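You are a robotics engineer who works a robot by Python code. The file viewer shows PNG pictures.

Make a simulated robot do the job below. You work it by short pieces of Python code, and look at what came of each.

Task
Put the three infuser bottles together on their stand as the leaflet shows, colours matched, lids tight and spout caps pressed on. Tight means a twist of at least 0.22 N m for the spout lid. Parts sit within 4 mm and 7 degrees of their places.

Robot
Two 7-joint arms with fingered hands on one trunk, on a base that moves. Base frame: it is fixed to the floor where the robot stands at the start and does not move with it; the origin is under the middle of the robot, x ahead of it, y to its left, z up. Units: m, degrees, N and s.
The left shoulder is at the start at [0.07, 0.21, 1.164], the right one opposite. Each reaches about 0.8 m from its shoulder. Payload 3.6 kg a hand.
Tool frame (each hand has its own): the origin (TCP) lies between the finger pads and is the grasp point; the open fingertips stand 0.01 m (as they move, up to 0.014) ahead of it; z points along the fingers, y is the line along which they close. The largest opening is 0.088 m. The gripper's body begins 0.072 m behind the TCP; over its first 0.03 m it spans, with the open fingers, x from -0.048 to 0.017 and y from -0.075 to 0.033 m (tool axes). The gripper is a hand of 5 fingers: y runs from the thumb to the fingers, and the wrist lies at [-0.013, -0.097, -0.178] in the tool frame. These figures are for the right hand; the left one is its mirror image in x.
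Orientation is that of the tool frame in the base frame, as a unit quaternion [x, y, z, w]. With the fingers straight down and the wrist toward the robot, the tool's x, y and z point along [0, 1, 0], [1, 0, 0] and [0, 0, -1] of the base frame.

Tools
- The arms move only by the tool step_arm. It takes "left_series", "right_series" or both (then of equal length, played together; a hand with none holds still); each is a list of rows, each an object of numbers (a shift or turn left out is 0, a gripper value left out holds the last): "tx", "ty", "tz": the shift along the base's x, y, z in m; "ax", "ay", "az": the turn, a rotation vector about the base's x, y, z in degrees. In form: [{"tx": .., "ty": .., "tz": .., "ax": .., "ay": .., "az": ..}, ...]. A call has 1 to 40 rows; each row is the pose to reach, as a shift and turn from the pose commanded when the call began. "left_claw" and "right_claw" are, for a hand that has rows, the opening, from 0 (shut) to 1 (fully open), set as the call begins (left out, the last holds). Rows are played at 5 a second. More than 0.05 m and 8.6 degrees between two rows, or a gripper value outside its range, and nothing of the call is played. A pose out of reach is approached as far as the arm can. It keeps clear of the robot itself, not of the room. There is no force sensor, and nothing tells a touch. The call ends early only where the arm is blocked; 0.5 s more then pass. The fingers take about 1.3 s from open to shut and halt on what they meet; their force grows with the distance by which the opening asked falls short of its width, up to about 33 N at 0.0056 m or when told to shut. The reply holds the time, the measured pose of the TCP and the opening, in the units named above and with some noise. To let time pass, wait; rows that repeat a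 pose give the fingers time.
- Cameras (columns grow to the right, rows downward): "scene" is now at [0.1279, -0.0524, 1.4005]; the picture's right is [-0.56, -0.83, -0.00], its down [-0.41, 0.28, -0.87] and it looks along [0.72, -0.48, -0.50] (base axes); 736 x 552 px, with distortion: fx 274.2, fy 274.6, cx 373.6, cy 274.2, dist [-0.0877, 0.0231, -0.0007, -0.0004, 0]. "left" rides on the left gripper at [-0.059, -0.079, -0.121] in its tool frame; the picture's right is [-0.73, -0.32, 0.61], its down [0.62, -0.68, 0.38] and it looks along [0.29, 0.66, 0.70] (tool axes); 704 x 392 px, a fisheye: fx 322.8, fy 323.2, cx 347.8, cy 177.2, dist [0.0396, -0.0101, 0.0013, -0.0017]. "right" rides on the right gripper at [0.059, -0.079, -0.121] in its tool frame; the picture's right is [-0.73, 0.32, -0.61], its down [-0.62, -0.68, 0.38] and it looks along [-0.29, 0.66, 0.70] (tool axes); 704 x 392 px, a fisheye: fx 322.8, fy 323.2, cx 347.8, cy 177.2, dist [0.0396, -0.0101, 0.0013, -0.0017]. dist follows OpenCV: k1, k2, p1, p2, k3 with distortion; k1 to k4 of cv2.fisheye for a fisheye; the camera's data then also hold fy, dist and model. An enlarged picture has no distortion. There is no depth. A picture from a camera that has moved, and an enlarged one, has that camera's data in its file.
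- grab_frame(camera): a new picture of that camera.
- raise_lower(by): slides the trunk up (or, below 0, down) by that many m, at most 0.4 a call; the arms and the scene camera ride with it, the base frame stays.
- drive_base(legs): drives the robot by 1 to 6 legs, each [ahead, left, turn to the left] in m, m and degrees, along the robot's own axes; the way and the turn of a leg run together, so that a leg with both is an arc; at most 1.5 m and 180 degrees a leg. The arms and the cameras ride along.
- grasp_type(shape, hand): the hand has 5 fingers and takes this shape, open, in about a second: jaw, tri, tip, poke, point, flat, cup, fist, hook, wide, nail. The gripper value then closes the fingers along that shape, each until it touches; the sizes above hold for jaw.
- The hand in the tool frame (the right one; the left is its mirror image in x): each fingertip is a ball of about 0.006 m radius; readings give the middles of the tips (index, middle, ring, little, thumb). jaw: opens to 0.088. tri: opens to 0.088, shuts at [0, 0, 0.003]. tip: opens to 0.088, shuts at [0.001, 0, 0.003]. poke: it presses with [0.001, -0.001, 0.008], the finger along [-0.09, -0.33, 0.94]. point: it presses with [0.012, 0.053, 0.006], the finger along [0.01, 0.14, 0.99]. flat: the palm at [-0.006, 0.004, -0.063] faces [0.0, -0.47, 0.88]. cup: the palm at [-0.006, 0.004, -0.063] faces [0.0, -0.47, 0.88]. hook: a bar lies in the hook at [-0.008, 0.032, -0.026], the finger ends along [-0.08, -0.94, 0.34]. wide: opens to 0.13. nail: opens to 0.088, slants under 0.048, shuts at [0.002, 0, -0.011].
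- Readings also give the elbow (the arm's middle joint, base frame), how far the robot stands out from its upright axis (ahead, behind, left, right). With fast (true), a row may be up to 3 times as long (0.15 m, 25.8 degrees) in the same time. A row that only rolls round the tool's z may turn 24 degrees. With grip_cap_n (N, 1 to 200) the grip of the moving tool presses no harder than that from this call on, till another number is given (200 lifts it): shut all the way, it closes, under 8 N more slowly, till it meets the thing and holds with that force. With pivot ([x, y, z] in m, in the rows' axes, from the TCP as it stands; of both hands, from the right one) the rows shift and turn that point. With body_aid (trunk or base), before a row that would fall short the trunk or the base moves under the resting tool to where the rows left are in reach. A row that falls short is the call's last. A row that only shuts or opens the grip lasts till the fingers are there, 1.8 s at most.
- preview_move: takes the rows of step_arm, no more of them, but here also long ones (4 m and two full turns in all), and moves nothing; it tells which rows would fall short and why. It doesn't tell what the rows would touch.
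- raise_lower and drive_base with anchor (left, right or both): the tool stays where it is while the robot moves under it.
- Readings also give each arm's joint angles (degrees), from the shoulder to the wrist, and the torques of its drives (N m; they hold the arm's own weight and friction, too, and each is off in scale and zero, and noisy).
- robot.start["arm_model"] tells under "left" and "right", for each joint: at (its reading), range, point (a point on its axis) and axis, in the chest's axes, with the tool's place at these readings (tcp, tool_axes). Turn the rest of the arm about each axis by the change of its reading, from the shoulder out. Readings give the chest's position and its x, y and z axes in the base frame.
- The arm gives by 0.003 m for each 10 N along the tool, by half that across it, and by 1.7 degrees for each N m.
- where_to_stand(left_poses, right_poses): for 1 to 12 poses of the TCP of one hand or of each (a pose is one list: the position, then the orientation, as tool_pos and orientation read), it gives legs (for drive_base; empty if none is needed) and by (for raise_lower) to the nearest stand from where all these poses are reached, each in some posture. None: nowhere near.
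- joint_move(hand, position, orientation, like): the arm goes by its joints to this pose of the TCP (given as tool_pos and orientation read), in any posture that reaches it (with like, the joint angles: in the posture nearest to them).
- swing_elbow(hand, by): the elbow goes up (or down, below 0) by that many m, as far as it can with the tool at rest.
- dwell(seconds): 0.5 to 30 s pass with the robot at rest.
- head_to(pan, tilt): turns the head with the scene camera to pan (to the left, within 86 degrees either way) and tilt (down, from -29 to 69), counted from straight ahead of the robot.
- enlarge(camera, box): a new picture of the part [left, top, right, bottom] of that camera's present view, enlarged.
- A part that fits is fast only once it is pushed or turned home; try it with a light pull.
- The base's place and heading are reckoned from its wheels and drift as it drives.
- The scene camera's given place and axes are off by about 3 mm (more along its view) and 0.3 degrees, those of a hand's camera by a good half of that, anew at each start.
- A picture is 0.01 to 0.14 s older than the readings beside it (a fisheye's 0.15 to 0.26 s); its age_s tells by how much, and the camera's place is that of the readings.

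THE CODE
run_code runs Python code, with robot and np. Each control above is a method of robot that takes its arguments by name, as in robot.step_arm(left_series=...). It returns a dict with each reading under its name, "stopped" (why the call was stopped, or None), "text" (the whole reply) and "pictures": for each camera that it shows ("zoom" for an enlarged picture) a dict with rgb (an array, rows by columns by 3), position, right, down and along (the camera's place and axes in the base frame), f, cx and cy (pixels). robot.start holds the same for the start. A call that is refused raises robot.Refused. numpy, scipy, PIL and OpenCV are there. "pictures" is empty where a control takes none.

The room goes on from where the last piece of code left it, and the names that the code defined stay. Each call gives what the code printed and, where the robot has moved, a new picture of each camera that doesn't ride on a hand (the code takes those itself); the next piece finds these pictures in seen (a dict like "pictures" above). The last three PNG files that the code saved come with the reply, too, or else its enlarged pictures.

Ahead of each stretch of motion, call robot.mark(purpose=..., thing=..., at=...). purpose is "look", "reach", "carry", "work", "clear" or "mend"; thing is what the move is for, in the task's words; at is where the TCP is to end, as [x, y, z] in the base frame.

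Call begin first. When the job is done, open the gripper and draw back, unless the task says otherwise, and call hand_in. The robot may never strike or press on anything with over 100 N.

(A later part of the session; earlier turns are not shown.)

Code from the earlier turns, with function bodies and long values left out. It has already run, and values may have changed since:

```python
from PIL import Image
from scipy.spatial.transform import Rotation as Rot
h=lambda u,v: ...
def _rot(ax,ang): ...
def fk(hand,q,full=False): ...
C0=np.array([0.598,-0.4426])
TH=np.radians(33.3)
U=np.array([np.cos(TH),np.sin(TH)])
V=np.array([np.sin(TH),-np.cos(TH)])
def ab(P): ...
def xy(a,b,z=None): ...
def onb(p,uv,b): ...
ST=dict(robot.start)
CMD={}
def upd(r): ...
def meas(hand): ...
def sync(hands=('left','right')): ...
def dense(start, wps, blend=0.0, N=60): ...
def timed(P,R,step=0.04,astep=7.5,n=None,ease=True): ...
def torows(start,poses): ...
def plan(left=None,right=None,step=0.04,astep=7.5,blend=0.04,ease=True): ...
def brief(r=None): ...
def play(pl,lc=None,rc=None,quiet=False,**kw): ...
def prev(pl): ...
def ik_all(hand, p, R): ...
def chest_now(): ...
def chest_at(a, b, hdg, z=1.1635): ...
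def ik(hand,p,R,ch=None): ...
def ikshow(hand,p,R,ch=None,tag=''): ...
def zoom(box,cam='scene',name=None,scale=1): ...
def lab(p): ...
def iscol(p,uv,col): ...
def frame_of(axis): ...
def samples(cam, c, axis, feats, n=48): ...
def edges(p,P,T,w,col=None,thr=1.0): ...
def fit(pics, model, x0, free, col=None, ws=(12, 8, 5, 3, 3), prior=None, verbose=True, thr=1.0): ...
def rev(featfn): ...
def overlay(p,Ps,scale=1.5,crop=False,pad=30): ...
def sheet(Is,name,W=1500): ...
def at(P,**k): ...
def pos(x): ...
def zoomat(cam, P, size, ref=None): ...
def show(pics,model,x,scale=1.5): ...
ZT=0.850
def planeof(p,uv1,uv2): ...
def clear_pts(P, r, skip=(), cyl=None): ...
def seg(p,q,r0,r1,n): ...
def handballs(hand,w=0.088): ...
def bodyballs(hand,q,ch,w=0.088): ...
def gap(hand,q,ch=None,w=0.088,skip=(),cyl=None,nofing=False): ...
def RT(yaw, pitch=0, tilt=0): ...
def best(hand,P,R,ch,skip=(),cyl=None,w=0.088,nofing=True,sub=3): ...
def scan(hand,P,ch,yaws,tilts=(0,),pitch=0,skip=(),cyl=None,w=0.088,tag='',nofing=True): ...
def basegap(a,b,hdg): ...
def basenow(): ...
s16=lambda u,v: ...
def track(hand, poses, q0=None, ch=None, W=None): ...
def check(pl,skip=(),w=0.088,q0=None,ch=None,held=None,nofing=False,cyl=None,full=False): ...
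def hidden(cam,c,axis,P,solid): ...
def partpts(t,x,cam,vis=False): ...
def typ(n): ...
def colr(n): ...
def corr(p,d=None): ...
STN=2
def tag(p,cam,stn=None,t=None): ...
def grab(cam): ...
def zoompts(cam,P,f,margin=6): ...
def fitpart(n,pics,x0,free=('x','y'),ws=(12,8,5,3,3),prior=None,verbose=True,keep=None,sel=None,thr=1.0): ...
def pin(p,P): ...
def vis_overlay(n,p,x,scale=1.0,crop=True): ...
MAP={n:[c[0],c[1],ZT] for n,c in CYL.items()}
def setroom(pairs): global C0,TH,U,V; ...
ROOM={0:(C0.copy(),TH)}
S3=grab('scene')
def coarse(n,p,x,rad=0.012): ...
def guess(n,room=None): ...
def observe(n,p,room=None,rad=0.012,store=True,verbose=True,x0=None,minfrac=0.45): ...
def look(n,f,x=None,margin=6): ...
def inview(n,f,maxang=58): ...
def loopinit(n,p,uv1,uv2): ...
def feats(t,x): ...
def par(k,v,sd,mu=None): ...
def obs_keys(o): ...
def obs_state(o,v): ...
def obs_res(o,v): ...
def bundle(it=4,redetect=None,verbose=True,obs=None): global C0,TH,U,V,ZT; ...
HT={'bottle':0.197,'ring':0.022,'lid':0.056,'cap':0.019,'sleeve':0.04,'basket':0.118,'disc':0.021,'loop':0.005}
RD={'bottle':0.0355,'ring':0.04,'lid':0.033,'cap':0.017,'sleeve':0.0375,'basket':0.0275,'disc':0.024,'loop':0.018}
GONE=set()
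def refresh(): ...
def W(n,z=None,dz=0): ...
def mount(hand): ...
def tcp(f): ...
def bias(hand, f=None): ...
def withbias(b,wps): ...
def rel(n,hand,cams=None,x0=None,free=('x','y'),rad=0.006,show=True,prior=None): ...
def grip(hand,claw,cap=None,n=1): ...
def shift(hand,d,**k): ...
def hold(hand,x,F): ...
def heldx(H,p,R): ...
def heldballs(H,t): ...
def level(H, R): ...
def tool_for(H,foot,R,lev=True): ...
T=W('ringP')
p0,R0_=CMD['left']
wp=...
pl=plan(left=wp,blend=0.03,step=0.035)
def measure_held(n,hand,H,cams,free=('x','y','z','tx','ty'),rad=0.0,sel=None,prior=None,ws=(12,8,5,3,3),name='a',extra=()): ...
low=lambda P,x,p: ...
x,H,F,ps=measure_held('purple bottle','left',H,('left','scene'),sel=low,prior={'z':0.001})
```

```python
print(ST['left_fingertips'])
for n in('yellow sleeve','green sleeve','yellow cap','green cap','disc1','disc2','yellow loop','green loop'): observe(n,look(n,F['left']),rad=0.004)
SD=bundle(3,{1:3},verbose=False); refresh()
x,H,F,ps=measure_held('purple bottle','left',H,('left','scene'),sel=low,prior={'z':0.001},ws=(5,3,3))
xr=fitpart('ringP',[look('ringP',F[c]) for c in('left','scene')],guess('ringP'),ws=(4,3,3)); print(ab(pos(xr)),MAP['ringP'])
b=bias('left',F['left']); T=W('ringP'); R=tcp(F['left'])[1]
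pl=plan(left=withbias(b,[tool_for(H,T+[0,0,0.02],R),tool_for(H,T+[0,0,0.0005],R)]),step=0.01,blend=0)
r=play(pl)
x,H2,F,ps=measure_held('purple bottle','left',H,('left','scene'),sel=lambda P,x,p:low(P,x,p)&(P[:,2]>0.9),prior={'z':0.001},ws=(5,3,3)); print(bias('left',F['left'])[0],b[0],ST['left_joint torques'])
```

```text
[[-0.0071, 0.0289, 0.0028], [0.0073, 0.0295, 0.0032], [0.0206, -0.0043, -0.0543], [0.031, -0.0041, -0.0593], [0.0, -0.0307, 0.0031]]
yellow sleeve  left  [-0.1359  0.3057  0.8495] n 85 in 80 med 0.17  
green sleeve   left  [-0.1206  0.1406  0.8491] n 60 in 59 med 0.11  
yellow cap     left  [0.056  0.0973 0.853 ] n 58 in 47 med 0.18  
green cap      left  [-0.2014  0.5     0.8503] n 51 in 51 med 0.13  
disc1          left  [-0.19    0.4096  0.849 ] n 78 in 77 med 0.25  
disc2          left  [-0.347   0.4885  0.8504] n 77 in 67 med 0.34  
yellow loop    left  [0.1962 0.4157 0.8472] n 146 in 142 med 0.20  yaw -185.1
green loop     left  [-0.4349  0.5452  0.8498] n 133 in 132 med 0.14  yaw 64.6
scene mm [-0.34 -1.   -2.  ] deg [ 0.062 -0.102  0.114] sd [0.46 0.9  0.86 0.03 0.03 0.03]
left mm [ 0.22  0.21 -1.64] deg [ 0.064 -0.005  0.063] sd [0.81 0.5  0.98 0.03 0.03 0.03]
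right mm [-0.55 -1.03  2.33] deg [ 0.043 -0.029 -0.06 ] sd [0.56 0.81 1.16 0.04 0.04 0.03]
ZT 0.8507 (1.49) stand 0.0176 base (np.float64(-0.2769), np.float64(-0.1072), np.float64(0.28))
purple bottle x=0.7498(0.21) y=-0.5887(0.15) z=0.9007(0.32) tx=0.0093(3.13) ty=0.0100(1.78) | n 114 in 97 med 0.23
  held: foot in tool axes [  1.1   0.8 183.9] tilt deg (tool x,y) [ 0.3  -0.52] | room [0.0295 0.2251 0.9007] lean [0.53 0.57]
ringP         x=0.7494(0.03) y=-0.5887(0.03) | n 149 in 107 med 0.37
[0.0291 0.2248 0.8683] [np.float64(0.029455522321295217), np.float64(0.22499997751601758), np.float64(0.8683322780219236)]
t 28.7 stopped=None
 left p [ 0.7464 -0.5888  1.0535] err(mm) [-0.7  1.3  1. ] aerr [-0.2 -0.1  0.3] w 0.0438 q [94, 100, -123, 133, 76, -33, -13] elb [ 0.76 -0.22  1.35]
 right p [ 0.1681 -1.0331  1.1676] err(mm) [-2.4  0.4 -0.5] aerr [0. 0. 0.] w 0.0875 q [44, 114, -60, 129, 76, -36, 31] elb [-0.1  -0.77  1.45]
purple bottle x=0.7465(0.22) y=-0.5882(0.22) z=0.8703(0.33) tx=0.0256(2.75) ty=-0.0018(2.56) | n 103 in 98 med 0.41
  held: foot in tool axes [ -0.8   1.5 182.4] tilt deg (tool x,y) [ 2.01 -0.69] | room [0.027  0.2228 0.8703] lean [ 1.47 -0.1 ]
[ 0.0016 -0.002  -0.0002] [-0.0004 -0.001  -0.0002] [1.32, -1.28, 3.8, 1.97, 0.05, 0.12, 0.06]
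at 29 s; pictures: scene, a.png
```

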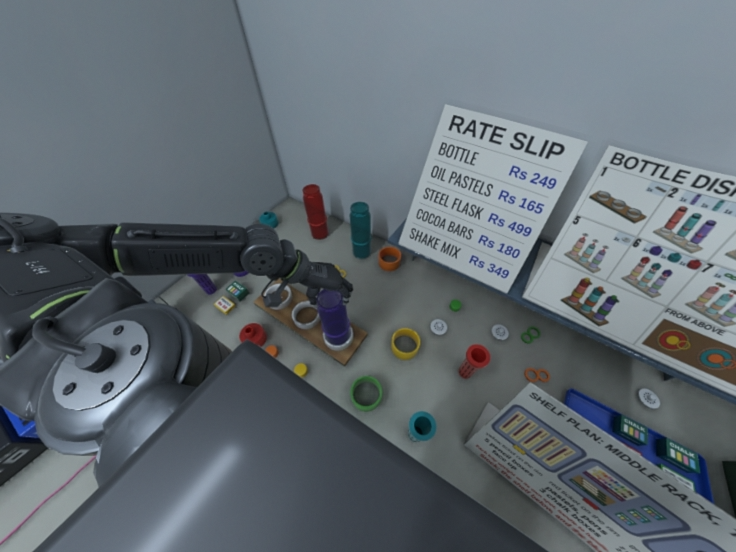

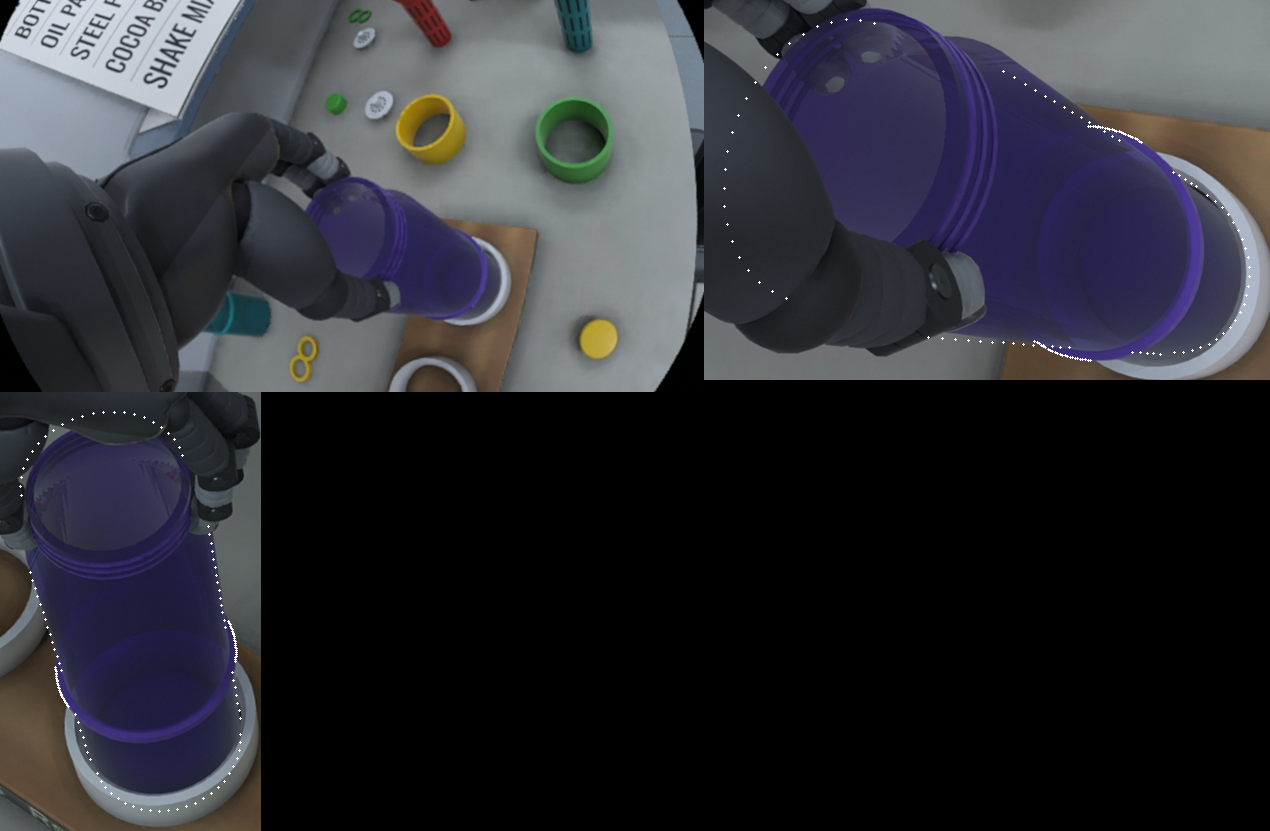

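```python
print(ST['robot x, y, heading'],ST['chest position'],ST['chest axes'])
S=F['scene']; print(S['_raw'][0],S3['_raw'][0],np.degrees(Rot.from_matrix(S['_raw'][1]@S3['_raw'][1].T).as_rotvec()))
for n in('green sleeve','red basket','green cap','orange sleeve'):
    x=observe(n,look(n,S),store=False,rad=0.005,verbose=False); x=fitpart(n,[look(n,S)],{**x,'z':ZT},verbose=False); print(n,(pos(x)-W(n))*1000)
for n in('green sleeve','yellow cap'):
    p=look(n,F['left']); x=coarse(n,p,guess(n),0.005); x=fitpart(n,[p],x,verbose=False); print(n,(pos(x)-W(n))*1000)
```

```text
[0.3094, -0.487, -55.4] [0.3102, -0.4846, 1.3625] [[0.5659, -0.8245, -0.0004], [0.8245, 0.5659, 0.0003], [0.0, -0.0005, 1.0]]
[ 0.4082 -0.5545  1.5656] [ 0.409  -0.555   1.5661] [-0.0172 -0.0324  0.0118]
green sleeve [-0.3403  0.2343  0.0566]
red basket [-0.2657  0.0471 -0.0593]
green cap [-0.254   0.0812  0.0154]
orange sleeve [-0.2924  0.1781 -0.0542]
green sleeve [-1.4228  0.5062  0.    ]
yellow cap [-1.251   0.0944  0.    ]
at 29 s; pictures: 231_zoom.png, 232_zoom.png, 233_zoom.png
```

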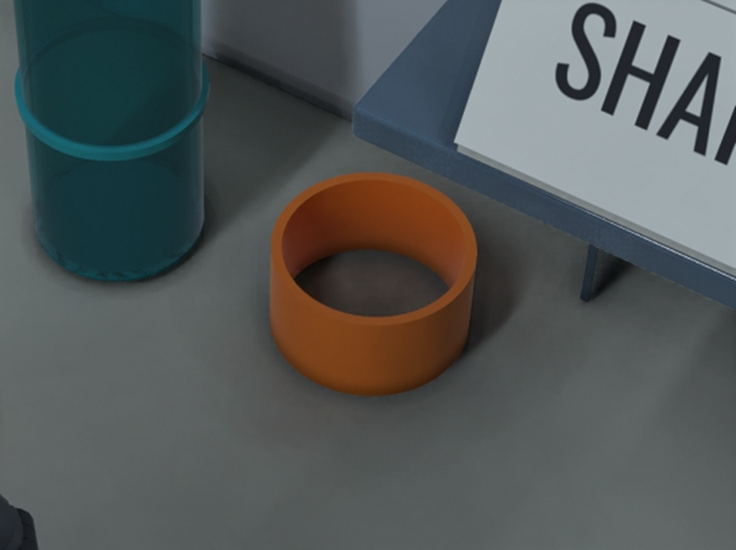

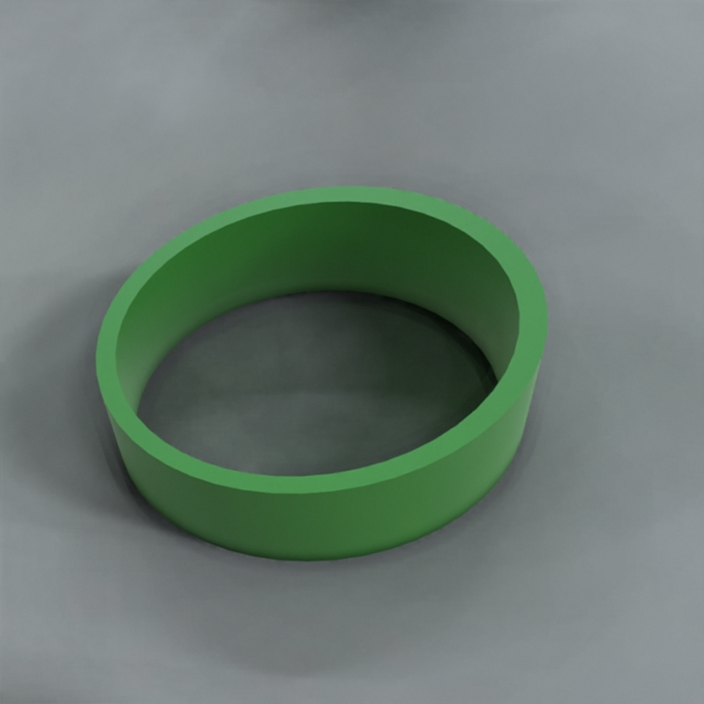

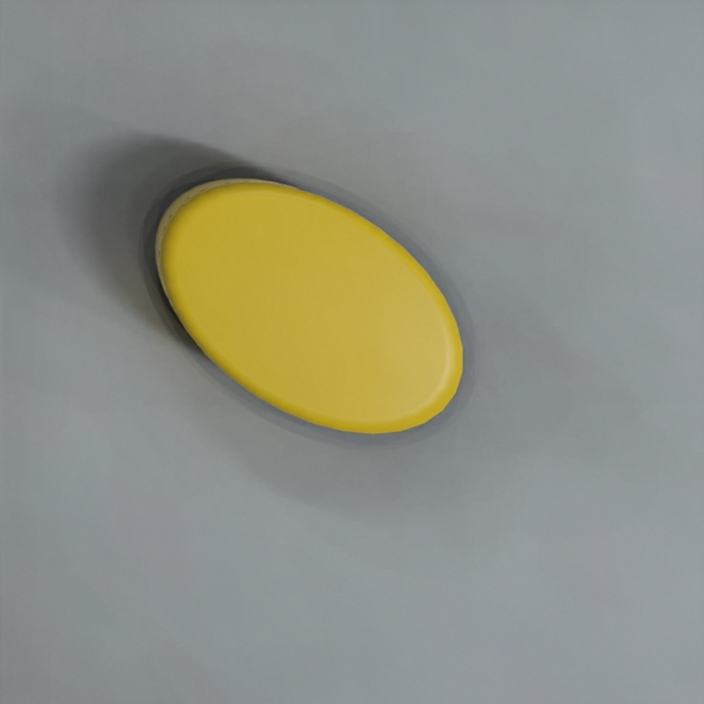

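```python
MAP['purple bottle'][:3]=[*MAP['ringP'][:2],MAP['ringP'][2]]; GONE.discard('purple bottle'); refresh()
lid=MAP['teal lid']
for st in[(-0.248,-0.045,0),(-0.248,-0.04,-5)]:
  print(st,basegap(*st))
  for z in(1.17,1.20):
    ch=chest_at(*st,z); out=[]
    for tilt in(-45,-50,-55):
        out.append((tilt,[round(ik('left',xy(lid[0],lid[1],ZT+0.023),RT(yaw,0,tilt),ch)[1],3) for yaw in(-10,-5,0,5,10,15)]))
    print(z,out)
chF=chest_at(-0.248,-0.042,-3,1.18)
Rl=RT(0,0,-50); G=xy(lid[0],lid[1],ZT+0.023)
p0,R0_=CMD['left']
pre=xy(0.40,0.32,1.14)
pl=plan(left=[(p0+[0,0,0.055],R0_),(xy(0.2,0.27,1.14),RT(-20,0,-20)),(pre,RT(0,0,-50))],blend=0.025); q=check(pl,skip=('purple bottle',),full=True)
pre2=xy(0.40+0.029,0.32+0.065,1.14-0.182)
q2=check({'left':timed(*dense((pre2,Rl),[(G+Rl.apply([0,0,-0.05]),Rl),(G,Rl)],0.02),0.02)},q0=q,ch=chF,skip=('teal lid',),full=True)
q3=check({'left':timed(*dense((G,Rl),[(G+Rl.apply([0,0,-0.03]),Rl),(xy(0.385,0.335,0.90),Rl),(xy(0.385,0.335,ZT+0.023),Rl)],0.01),0.03)},q0=q2,ch=chF,skip=('teal lid',),full=True)
```

```text
(-0.248, -0.045, 0) 0.034
1.17 [(-45, [np.float64(0.61), np.float64(0.607), np.float64(0.606), np.float64(0.605), np.float64(0.607), np.float64(0.609)]), (-50, [np.float64(0.603), np.float64(0.601), np.float64(0.6), np.float64(0.6), np.float64(0.602), np.float64(0.606)]), (-55, [np.float64(0.598), np.float64(0.596), np.float64(0.595), np.float64(0.597), np.float64(0.599), np.float64(0.604)])]
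1.2 [(-45, [np.float64(0.619), np.float64(0.616), np.float64(0.614), np.float64(0.614), np.float64(0.615), np.float64(0.618)]), (-50, [np.float64(0.612), np.float64(0.61), np.float64(0.609), np.float64(0.61), np.float64(0.612), np.float64(0.615)]), (-55, [np.float64(0.607), np.float64(0.606), np.float64(0.605), np.float64(0.606), np.float64(0.609), np.float64(0.613)])]
(-0.248, -0.04, -5) 0.03141898632294646
1.17 [(-45, [np.float64(0.604), np.float64(0.6), np.float64(0.598), np.float64(0.598), np.float64(0.598), np.float64(0.6)]), (-50, [np.float64(0.597), np.float64(0.594), np.float64(0.592), np.float64(0.592), np.float64(0.594), np.float64(0.597)]), (-55, [np.float64(0.591), np.float64(0.589), np.float64(0.588), np.float64(0.588), np.float64(0.591), np.float64(0.594)])]
1.2 [(-45, [np.float64(0.613), np.float64(0.609), np.float64(0.607), np.float64(0.606), np.float64(0.607), np.float64(0.609)]), (-50, [np.float64(0.606), np.float64(0.603), np.float64(0.602), np.float64(0.602), np.float64(0.603), np.float64(0.606)]), (-55, [np.float64(0.601), np.float64(0.599), np.float64(0.598), np.float64(0.598), np.float64(0.601), np.float64(0.604)])]
left rows 13 gap 119 mm shelf/finger row 0 | margin 8 j4 row 1 | miss 0.0001 | end q [102, 98, -119, 98, 24, -44, 18] elbow [ 0.24 -0.06  1.34]
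    [95, 101, -120, 134, 79, -37, -13] 119 shelf/finger
    [98, 104, -114, 136, 83, -44, -14] 125 shelf/finger
    [99, 107, -112, 135, 80, -46, -13] 132 shelf/finger
    [99, 110, -111, 133, 77, -47, -11] 145 shelf/finger
    [100, 111, -109, 130, 73, -48, -9] 159 shelf/finger
    [101, 112, -109, 127, 68, -48, -7] 181 shelf/finger
    [101, 111, -109, 124, 62, -47, -4] 194 teal bottle/finger
    [101, 110, -110, 120, 55, -47, -1] 193 teal bottle/finger
    [102, 108, -111, 116, 48, -47, 2] 179 red bottle/finger
    [102, 105, -113, 111, 40, -46, 6] 162 red bottle/finger
    [102, 102, -115, 105, 33, -45, 11] 150 red bottle/finger
    [103, 100, -118, 100, 27, -45, 15] 148 red bottle/finger
    [102, 98, -119, 98, 24, -44, 18] 148 red bottle/finger
left rows 11 gap 11 mm table/finger row 10 | margin 2 j3 row 10 | miss 0.0001 | end q [74, 61, -145, 22, 33, 5, 58] elbow [0.21 0.2  1.11]
    [102, 103, -118, 96, 25, -42, 15] 53 red bottle/finger
    [102, 99, -120, 91, 25, -39, 17] 52 red bottle/finger
    [101, 96, -122, 85, 26, -36, 18] 52 red bottle/finger
    [100, 92, -124, 79, 26, -32, 20] 52 red bottle/finger
    [99, 88, -126, 73, 27, -28, 23] 53 red bottle/finger
    [97, 84, -127, 66, 29, -23, 25] 54 table/finger
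    [93, 79, -129, 58, 32, -18, 27] 46 table/finger
    [89, 75, -131, 49, 35, -13, 30] 36 table/finger
    [83, 70, -133, 40, 40, -6, 32] 24 table/finger
    [79, 64, -144, 30, 49, 1, 36] 15 table/finger
    [74, 61, -145, 22, 33, 5, 58] 11 table/finger
left rows 10 gap -6 mm ringR/cam row 9 | margin 7 j3 row 0 | miss 0.0000 | end q [101, 107, -133, 107, 2, -46, 39] elbow [ 0.26 -0.01  1.15]
    [84, 68, -140, 37, 34, -4, 44] 21 table/finger
    [92, 77, -134, 54, 26, -14, 38] 31 table/finger
    [96, 84, -132, 66, 21, -22, 37] 32 table/finger
    [99, 90, -130, 77, 17, -28, 35] 33 table/finger
    [100, 96, -129, 85, 15, -33, 33] 34 table/finger
    [100, 100, -127, 94, 12, -38, 32] 30 ringR/cam
    [100, 105, -127, 101, 10, -42, 32] 20 ringR/cam
    [99, 109, -126, 108, 8, -45, 32] 20 ringR/cam
    [100, 108, -130, 108, 4, -46, 36] 4 ringR/cam
    [101, 107, -133, 107, 2, -46, 39] -6 ringR/cam
at 29 s; pictures: none, as the robot has not moved
```

```python
robot.mark(purpose='clear',thing='purple bottle',at=(CMD['left'][0]+[0,0,0.055]).tolist())
r=play(shift('left',[0,0,-0.001]),lc=0.9,quiet=True); 
if ST['left_width']<0.07: grip('left',0.9)
print(ST['left_width'])
F={c:grab(c) for c in('left','scene')}
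ps=[look('purple bottle',F[c]) for c in F]; x=fitpart('purple bottle',ps,{**guess('purple bottle'),'tx':0,'ty':0},('x','y'),sel=lambda P,x,p:P[:,2]>0.9,ws=(6,4,3)); print(ab(pos(x)))
sheet([vis_overlay('purple bottle',p,x) for p in ps],'a')
```

```text
0.0783
purple bottle x=0.7495(0.07) y=-0.5886(0.07) | n 117 in 96 med 0.47
[0.0293 0.2248 0.8683]
at 31 s; pictures: scene, a.png
```

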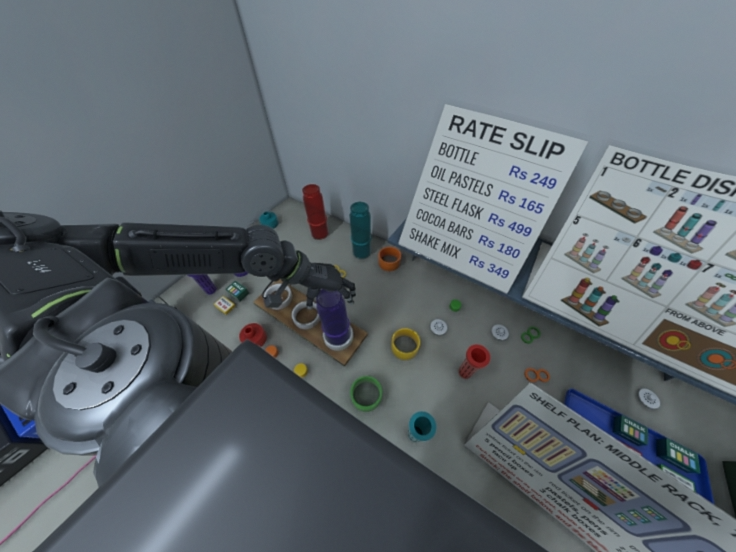

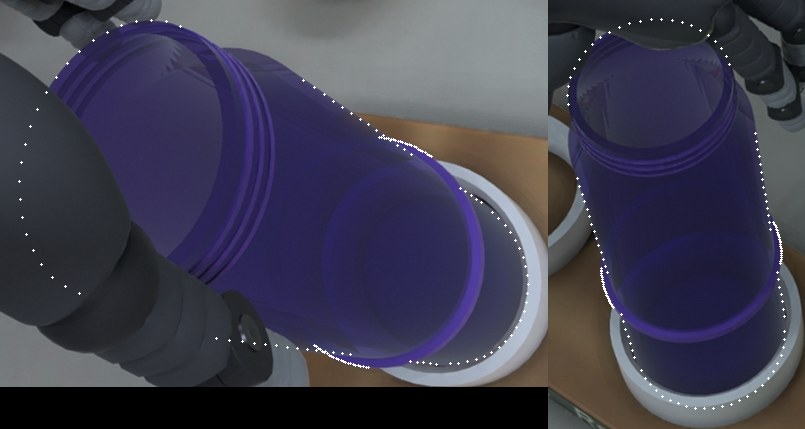

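```python
robot.mark(purpose='reach',thing='teal lid',at=W('teal lid',dz=0.023).tolist())
p0,R0_=CMD['left']
pl=plan(left=[(p0+[0,0,0.055],R0_),(xy(0.2,0.27,1.14),RT(-18,0,-20)),(xy(0.375,0.33,1.15),RT(6,0,-52))],blend=0.025); check(pl,skip=('purple bottle',))
r=play(pl,lc=1.0)
def leg_to(a,b,hdg):
    a0,b0,h0=basenow(); th=hdg-h0; t=np.radians(h0+th/2); da,db=a-a0,b-b0; k=1/np.sinc(np.radians(th)/2/np.pi)
    return [float(k*(da*np.sin(t)+db*np.cos(t))),float(k*(da*np.cos(t)-db*np.sin(t))),float(th)]
def newstand():
    global STN
    STN+=1; ROOM[STN]=(C0.copy(),TH); sync()
def relocate(names,cam='scene',rad=0.012,f=None):
    f=f or grab(cam); pairs=[]; got=[]
    for n in names:
        if not inview(n,f,62): print(n,'out of view'); continue
        p=look(n,f,margin=10); x=observe(n,p,rad=rad,verbose=False)
        if x['_good']: x=fitpart(n,[p],{**x,'z':MAP[n][2]},verbose=False,ws=(3,)); pairs.append((MAP[n],pos(x))); got.append(n)
        else: print(n,'BAD')
    e=setroom(pairs); ROOM[STN]=(C0.copy(),TH); print(dict(zip(got,e.round(1).tolist())),basenow()); return f
print(leg_to(-0.248,-0.043,-5))
r=upd(robot.drive_base(legs=[leg_to(-0.248,-0.043,-5)])); print(r['stopped']); newstand()
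S=relocate(['yellow sleeve','orange sleeve','green cap','disc1','yellow loop','red basket']); brief()
```

```text
left rows 13 gap 119 mm shelf/finger row 0 | margin 8 j4 row 1 | miss 0.0000 | end q [101, 94, -117, 102, 21, -57, 25] elbow [ 0.25 -0.03  1.35]
t 33.6 stopped=None
 left p [ 1.096  -0.4802  1.1506] err(mm) [1.7 0.3 0.6] aerr [-0.2 -0.1 -0.2] w 0.0826 q [94, 94, -110, 102, 22, -57, 25] elb [ 0.78 -0.25  1.35]
 right p [ 0.1696 -1.0338  1.1681] err(mm) [-0.9 -0.3  0. ] aerr [0. 0. 0.] w 0.0875 q [45, 115, -60, 129, 78, -36, 30] elb [-0.09 -0.77  1.45]
[0.06297778105777302, 0.03153027881710741, -5.28]
None
{'yellow sleeve': [-0.1, 0.1], 'orange sleeve': [0.2, -0.1], 'green cap': [0.1, -0.2], 'disc1': [-0.1, 0.1], 'yellow loop': [0.0, 0.0], 'red basket': [-0.1, -0.0]} (np.float64(-0.2443), np.float64(-0.0433), np.float64(-5.16))
t 35.5 stopped=None
 left p [ 1.15   -0.5893  1.1517] err(mm) [0. 0. 0.] aerr [0. 0. 0.] w 0.0827 q [94, 94, -110, 102, 22, -57, 25] elb [ 0.86 -0.33  1.35]
 right p [ 0.1784 -1.0535  1.1688] err(mm) [0. 0. 0.] aerr [0. 0. 0.] w 0.0875 q [45, 115, -60, 129, 78, -36, 30] elb [-0.06 -0.77  1.44]
at 36 s; pictures: scene, 246_zoom.png, 247_zoom.png, 248_zoom.png
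```

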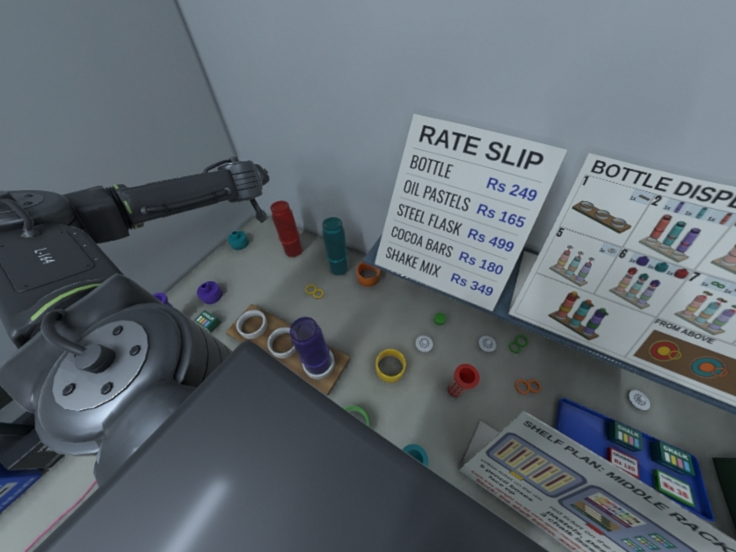

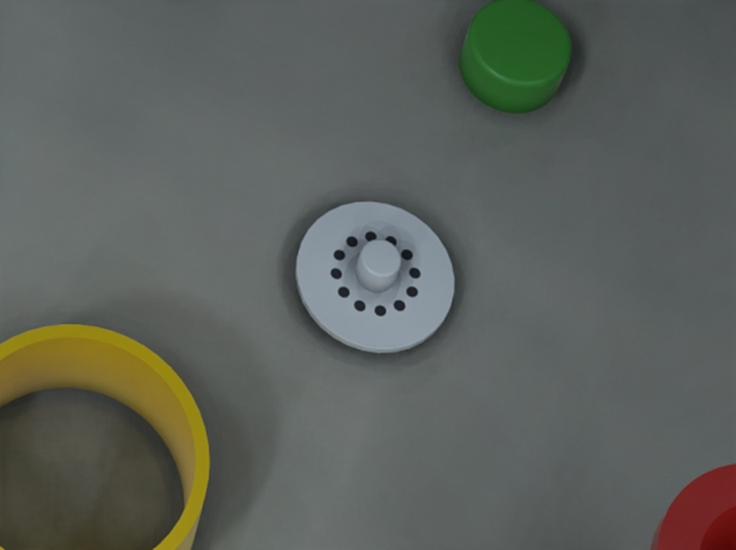

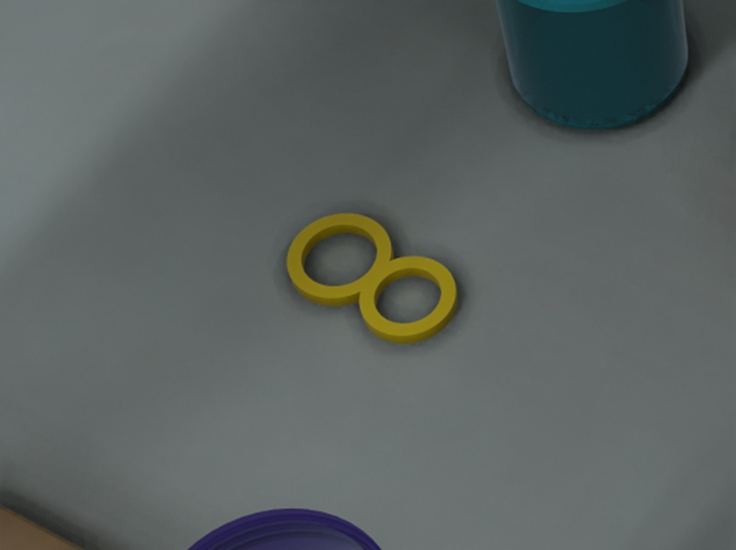

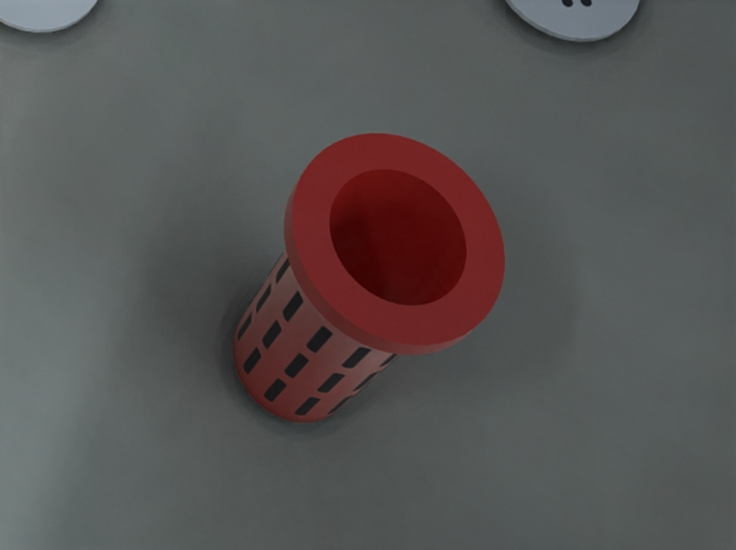

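```python
cp,cR=chest_now(); print('basket in chest axes',cR.T@(W('teal basket',dz=0.118)-cp),'sleeve',cR.T@(W('green sleeve',dz=0.04)-cp))
ch=(cp-[0,0,0.19],cR); print(gap('left',ST['left_joint angles'],ch))
r=upd(robot.raise_lower(by=-0.19,anchor='right')); print(r['stopped']); sync(); brief()
L=grab('left'); S=grab('scene')
ps=[look('teal lid',f,margin=10) for f in(L,S)]
for p in ps: x=observe('teal lid',p,rad=0.008)
sheet([Image.fromarray(L['rgb'])]+[vis_overlay('teal lid',p,x) for p in ps],'a')
```

```text
basket in chest axes [ 0.1786 -0.0034 -0.3899] sleeve [ 0.1755  0.1409 -0.468 ]
(-0.019418145203567015, 'red bottle', 'finger')
the arm was blocked; the commanded pose is now the measured one
t 38.3 stopped=the arm was blocked; the commanded pose is now the measured one
 left p [ 1.1519 -0.5951  1.0328] err(mm) [0. 0. 0.] aerr [0. 0. 0.] w 0.0782 q [94, 96, -107, 104, 17, -56, 31] elb [ 0.85 -0.33  1.2 ]
 right p [ 0.1791 -1.0538  1.1702] err(mm) [0. 0. 0.] aerr [0. 0. 0.] w 0.0875 q [50, 117, -36, 123, 103, -59, 18] elb [-0.06 -0.75  1.31]
teal lid       left  [0.5541 0.4595 0.8527] n 115 in 88 med 0.50  
teal lid       scene [0.5547 0.4597 0.8511] n 99 in 89 med 0.39
at 39 s; pictures: scene, a.png
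```

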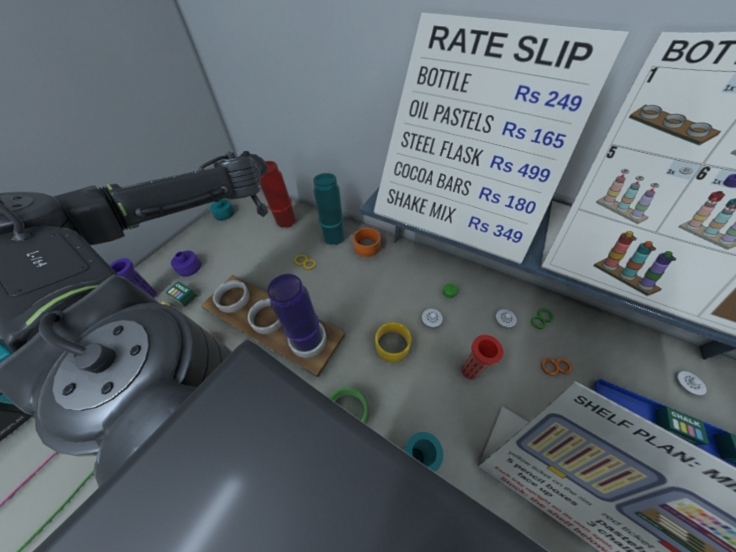

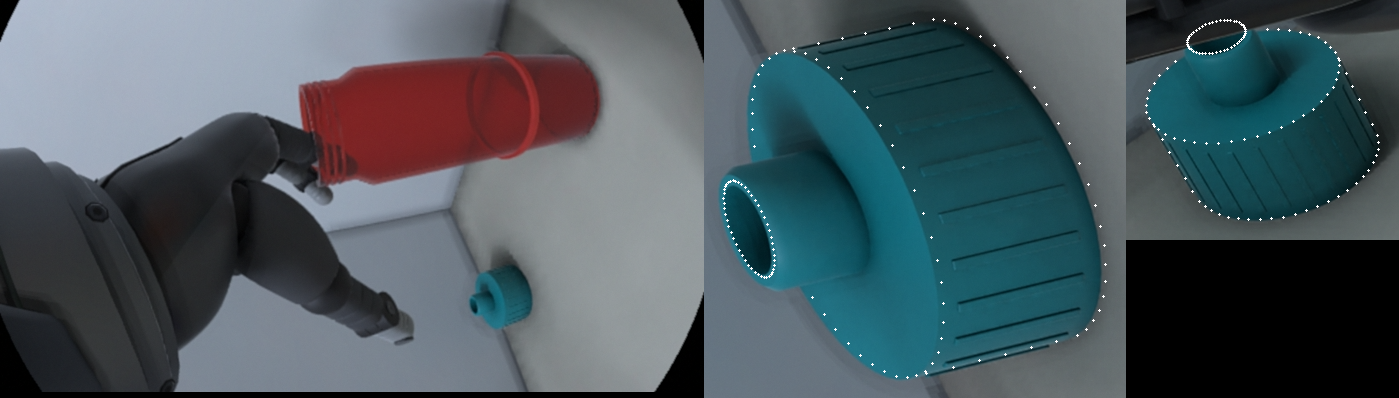

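```python
print(r['text'])
ps=[look('red bottle',f,margin=14) for f in(L,S)]
x=fitpart('red bottle',ps,{**guess('red bottle'),'tx':0,'ty':0},('x','y','z','tx','ty'),ws=(16,10,5,3)); print(ab(pos(x)),MAP['red bottle'],np.degrees([x['tx'],x['ty']]))
p,R=meas('left'); print(ab(p),ab(R.apply(ST['left_fingertips'])+p))
z=zoom([250,70,380,220],'left')
sheet([vis_overlay('red bottle',p,x) for p in ps]+[Image.fromarray(z['rgb'])],'a')
```

```text
time_s: 38.3
left_tool_pos: [1.1519, -0.5951, 1.0328]
left_orientation: [0.846, 0.301, 0.434, -0.076]
left_width: 0.0782
left_shape: tri
left_fingertips: [[-0.0091, 0.0473, 0.0027], [0.0121, 0.0419, 0.0042], [0.0206, -0.0057, -0.0473], [0.0314, -0.0068, -0.0518], [0.0004, -0.0472, 0.0018]]
left_joint angles: [93.8, 96.0, -107.4, 104.2, 16.9, -56.1, 31.2]
left_joint torques: [-6.61, -1.48, -5.75, 2.37, 3.8, 0.28, -0.32]
left_elbow: [0.8546, -0.3267, 1.2041]
right_tool_pos: [0.1791, -1.0538, 1.1702]
right_orientation: [0.967, 0.253, 0.002, -0.001]
right_width: 0.0875
right_shape: jaw
right_fingertips: [[0.0049, 0.0494, 0.0018], [-0.0088, 0.0501, 0.0024], [-0.0235, 0.0495, -0.0005], [-0.0359, 0.0474, -0.0156], [0.0004, -0.0496, 0.0012]]
right_joint angles: [49.8, 117.2, -35.7, 123.4, 103.1, -58.8, 18.1]
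right_joint torques: [2.45, 7.96, 5.19, -1.88, -0.12, 0.47, -0.09]
right_elbow: [-0.0633, -0.7496, 1.3132]
trunk travel left (down, up): [-0.751, 0.189]
robot x, y, heading: [0.3714, -0.5217, -60.8]
stands out: [0.507, 0.267, 0.67, 0.563]
chest position: [0.3674, -0.521, 1.215]
chest axes: [[0.4879, -0.8729, 0.0008], [0.8729, 0.4879, 0.002], [-0.0021, -0.0002, 1.0]]
head pan, tilt: [33.1, 52.0]
stopped: the arm was blocked; the commanded pose is now the measured one
red bottle    x=1.1815(0.23) y=-0.6619(0.13) z=0.8495(0.15) tx=-0.0607(2.00) ty=0.0478(1.24) | n 204 in 163 med 0.53
[0.3455 0.5299 0.8495] [np.float64(0.3525839259016922), np.float64(0.5259446412568475), np.float64(0.8507266130930143)] [-3.4758  2.7368]
[0.3587 0.458  1.0328] [[0.3561 0.5061 1.0303]
 [0.3703 0.4984 1.0452]
 [0.334  0.4468 1.077 ]
 [0.3371 0.4441 1.0881]
 [0.3595 0.4113 1.0258]]
at 39 s; pictures: a.png
```

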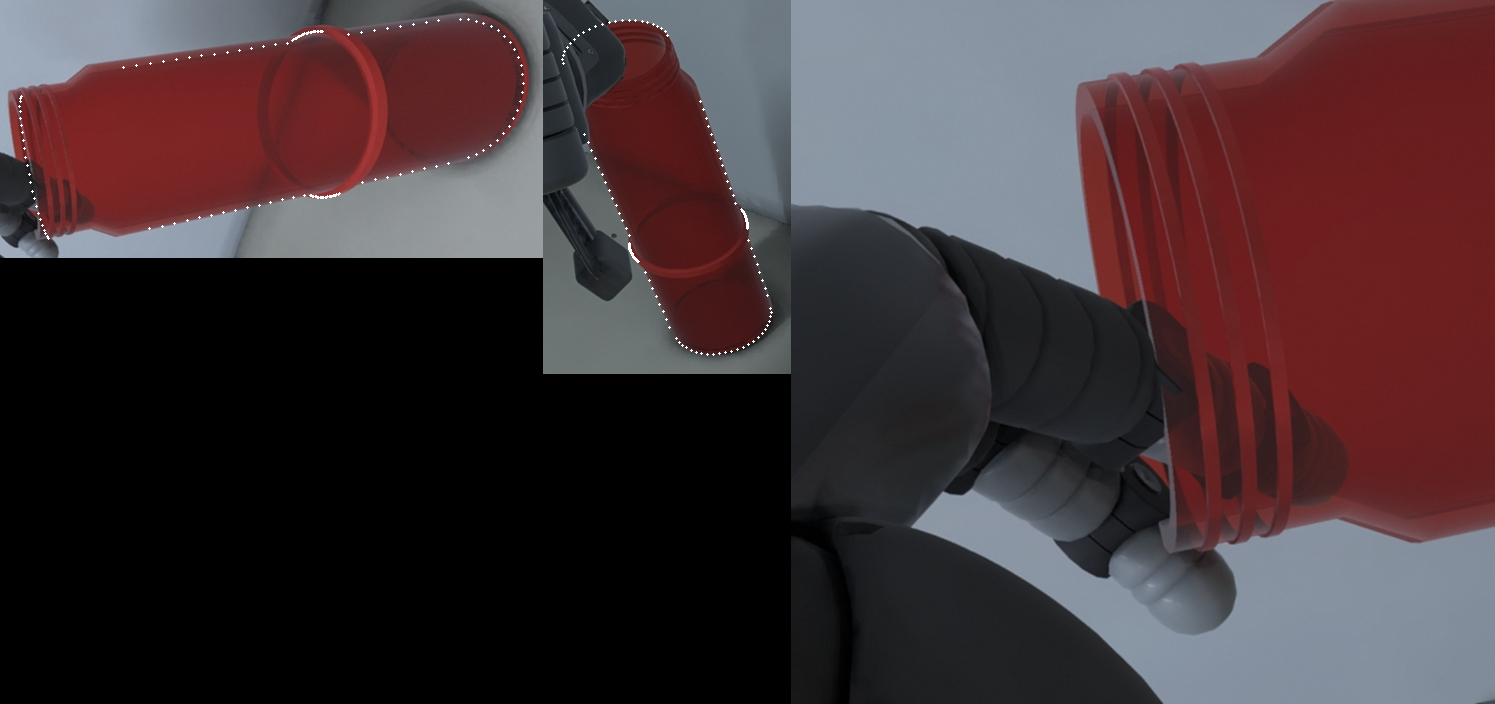

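```python
p0,R0_=CMD['left']; vb=np.r_[V,0]; ua=np.r_[U,0]
robot.mark(purpose='mend',thing='red bottle',at=(p0+[0,0,0.04]).tolist())
pl=plan(left=[(p0+[0,0,0.008]+0.003*vb,R0_),(p0+[0,0,0.018]+0.009*vb,R0_)],step=0.004,blend=0)
r=play(pl); print(ST['left_joint torques'],ST['left_fingertips'])
L=grab('left'); S=grab('scene'); ps=[look('red bottle',f,margin=14) for f in(L,S)]
x=fitpart('red bottle',ps,{**guess('red bottle'),'tx':0,'ty':0},('x','y','z','tx','ty'),ws=(20,14,8,5,3)); print(ab(pos(x)),np.degrees([x['tx'],x['ty']]))
p,R=meas('left'); print(ab(p),ab(R.apply(ST['left_fingertips'])+p))
sheet([vis_overlay('red bottle',p,x) for p in ps]+[Image.fromarray(zoom([250,70,380,220],'left')['rgb'])],'a')
```

```text
t 40.7 stopped=None
 left p [ 1.1573 -0.6023  1.0423] err(mm) [ 0.3  0.2 -8.5] aerr [ 2.   1.3 -0.2] w 0.0793 q [94, 95, -105, 103, 21, -58, 26] elb [ 0.86 -0.33  1.21]
 right p [ 0.1798 -1.0556  1.1679] err(mm) [ 0.7 -1.8 -2.3] aerr [0.1 0.1 0. ] w 0.0875 q [50, 117, -36, 123, 103, -59, 18] elb [-0.06 -0.75  1.31]
[4.33, -1.41, 6.09, -0.11, -0.34, 0.01, -0.05] [[-0.0074, 0.0476, 0.0032], [0.0047, 0.0439, 0.0038], [0.0206, -0.0057, -0.0473], [0.0314, -0.0068, -0.0518], [0.0004, -0.0472, 0.0018]]
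red bottle    x=1.1724(0.13) y=-0.6614(0.13) z=0.8510(0.10) tx=-0.0040(2.30) ty=-0.0017(1.25) | n 196 in 173 med 0.31
[0.3382 0.5243 0.851 ] [-0.2275 -0.0995]
[0.3591 0.4669 1.0423] [[0.3578 0.5151 1.0389]
 [0.3656 0.5104 1.0477]
 [0.3344 0.4575 1.0869]
 [0.3374 0.4553 1.0981]
 [0.3601 0.42   1.0372]]
at 41 s; pictures: scene, a.png
```

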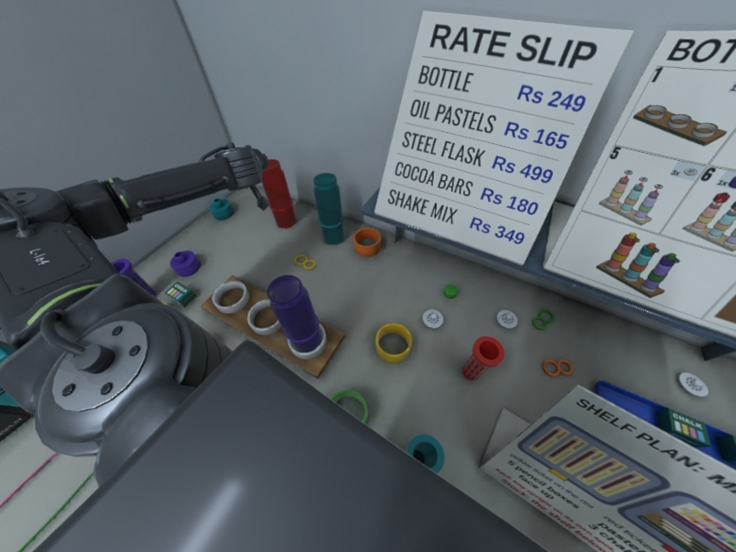

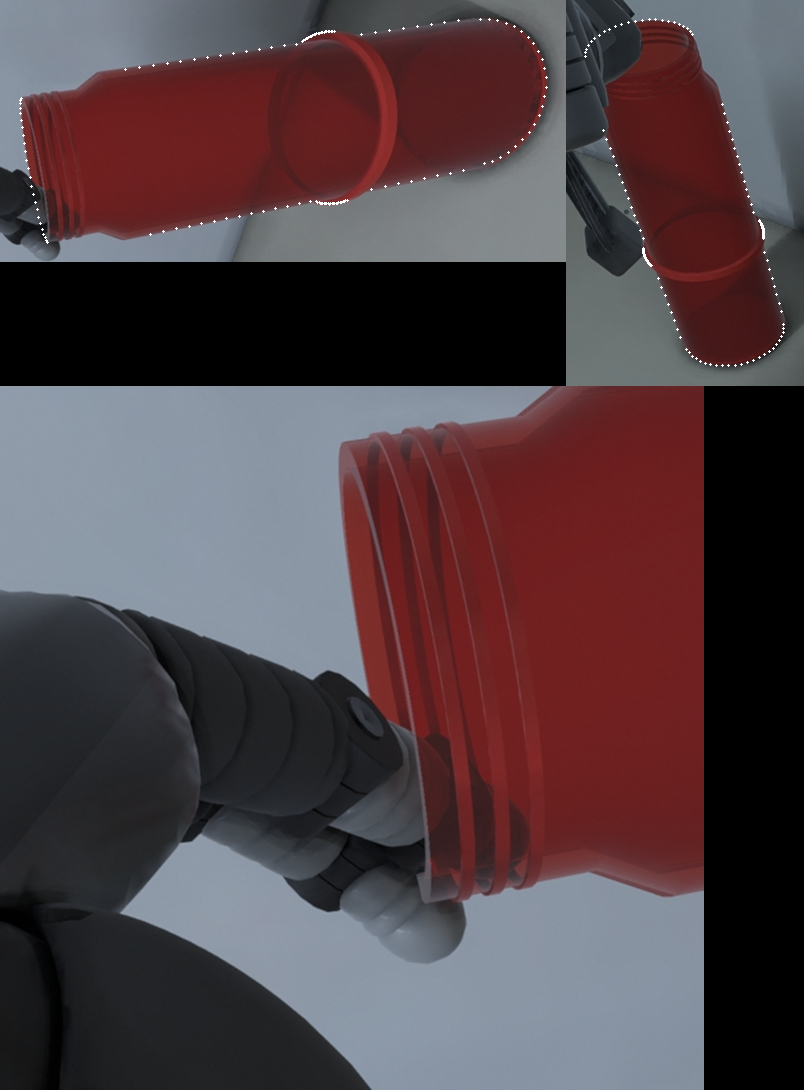

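```python
r=play(shift('left',[0,0,0.032],step=0.006)); print(ST['left_joint torques'],ST['left_fingertips'])
L=grab('left'); S=grab('scene'); ps=[look('red bottle',f,x,margin=14) for f in(L,S)]
x=fitpart('red bottle',ps,x,('x','y','z','tx','ty'),ws=(12,8,5,3)); print(ab(pos(x)),np.degrees([x['tx'],x['ty']]))
p,R=meas('left'); print(ab(p),ab(R.apply(ST['left_fingertips'])+p))
sheet([Image.fromarray(L['rgb'])]+[vis_overlay('red bottle',p,x) for p in ps],'a')
```

```text
t 42.7 stopped=None
 left p [ 1.159  -0.6015  1.0736] err(mm) [ 2.   1.  -9.2] aerr [ 2.5  1.4 -0.2] w 0.0807 q [96, 95, -101, 104, 26, -60, 19] elb [ 0.86 -0.33  1.21]
 right p [ 0.1803 -1.0558  1.1677] err(mm) [ 1.2 -2.  -2.5] aerr [-0.1  0.2  0. ] w 0.0875 q [50, 117, -36, 123, 103, -59, 18] elb [-0.06 -0.75  1.31]
[6.64, -1.67, 7.41, -0.49, -0.52, 0.03, 0.03] [[-0.0072, 0.0433, 0.0044], [0.007, 0.0474, 0.0034], [0.0206, -0.0057, -0.0473], [0.0314, -0.0068, -0.0518], [0.0004, -0.0472, 0.0018]]
red bottle    x=1.2271(2.58) y=-0.6823(1.03) z=0.7182(4.07) tx=0.3272(58.67) ty=0.0653(7.57) | n 20 in 12 med 0.73
[0.3715 0.5724 0.7182] [18.7471  3.7402]
[0.361  0.4672 1.0736] [[0.3607 0.5111 1.0689]
 [0.3686 0.5141 1.081 ]
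 [0.3361 0.4581 1.1183]
 [0.3392 0.4561 1.1294]
 [0.3619 0.4203 1.0689]]
at 45 s; pictures: scene, a.png
```

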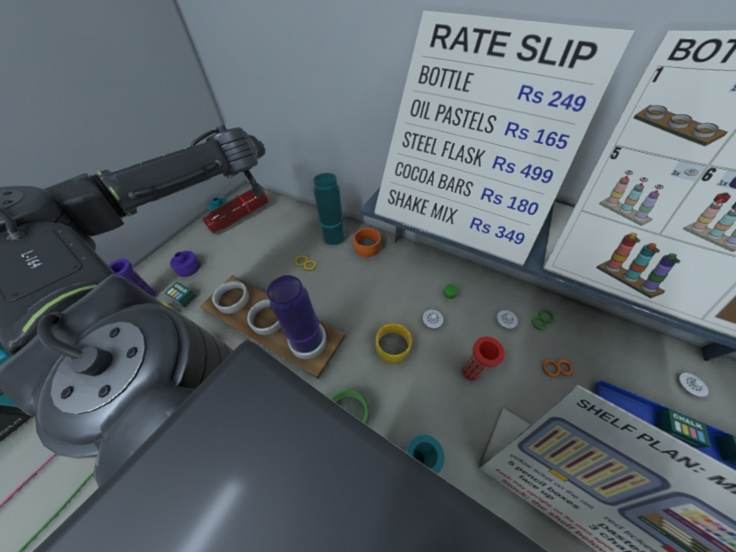

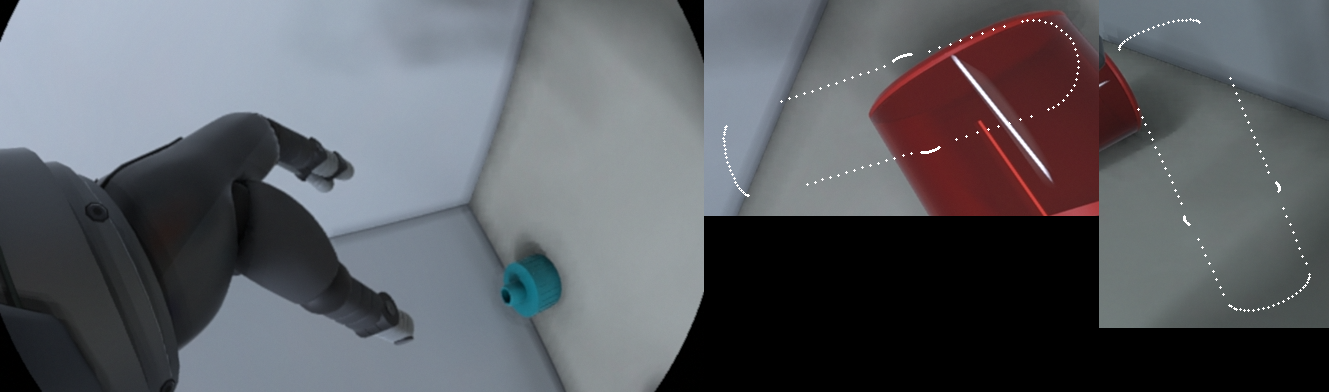

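```python
r=robot.grab_frame(camera='scene'); print(r['text'])
L=grab('left'); S=grab('scene')
z=tag(zoom([165,160,305,265]),'scene'); z2=tag(zoom([430,60,704,392],'left'),'left')
sheet([Image.fromarray(S['rgb']),Image.fromarray(z['rgb']),Image.fromarray(L['rgb']),Image.fromarray(z2['rgb'])],'a')
```

```text
taken
at 46 s; pictures: a.png
```

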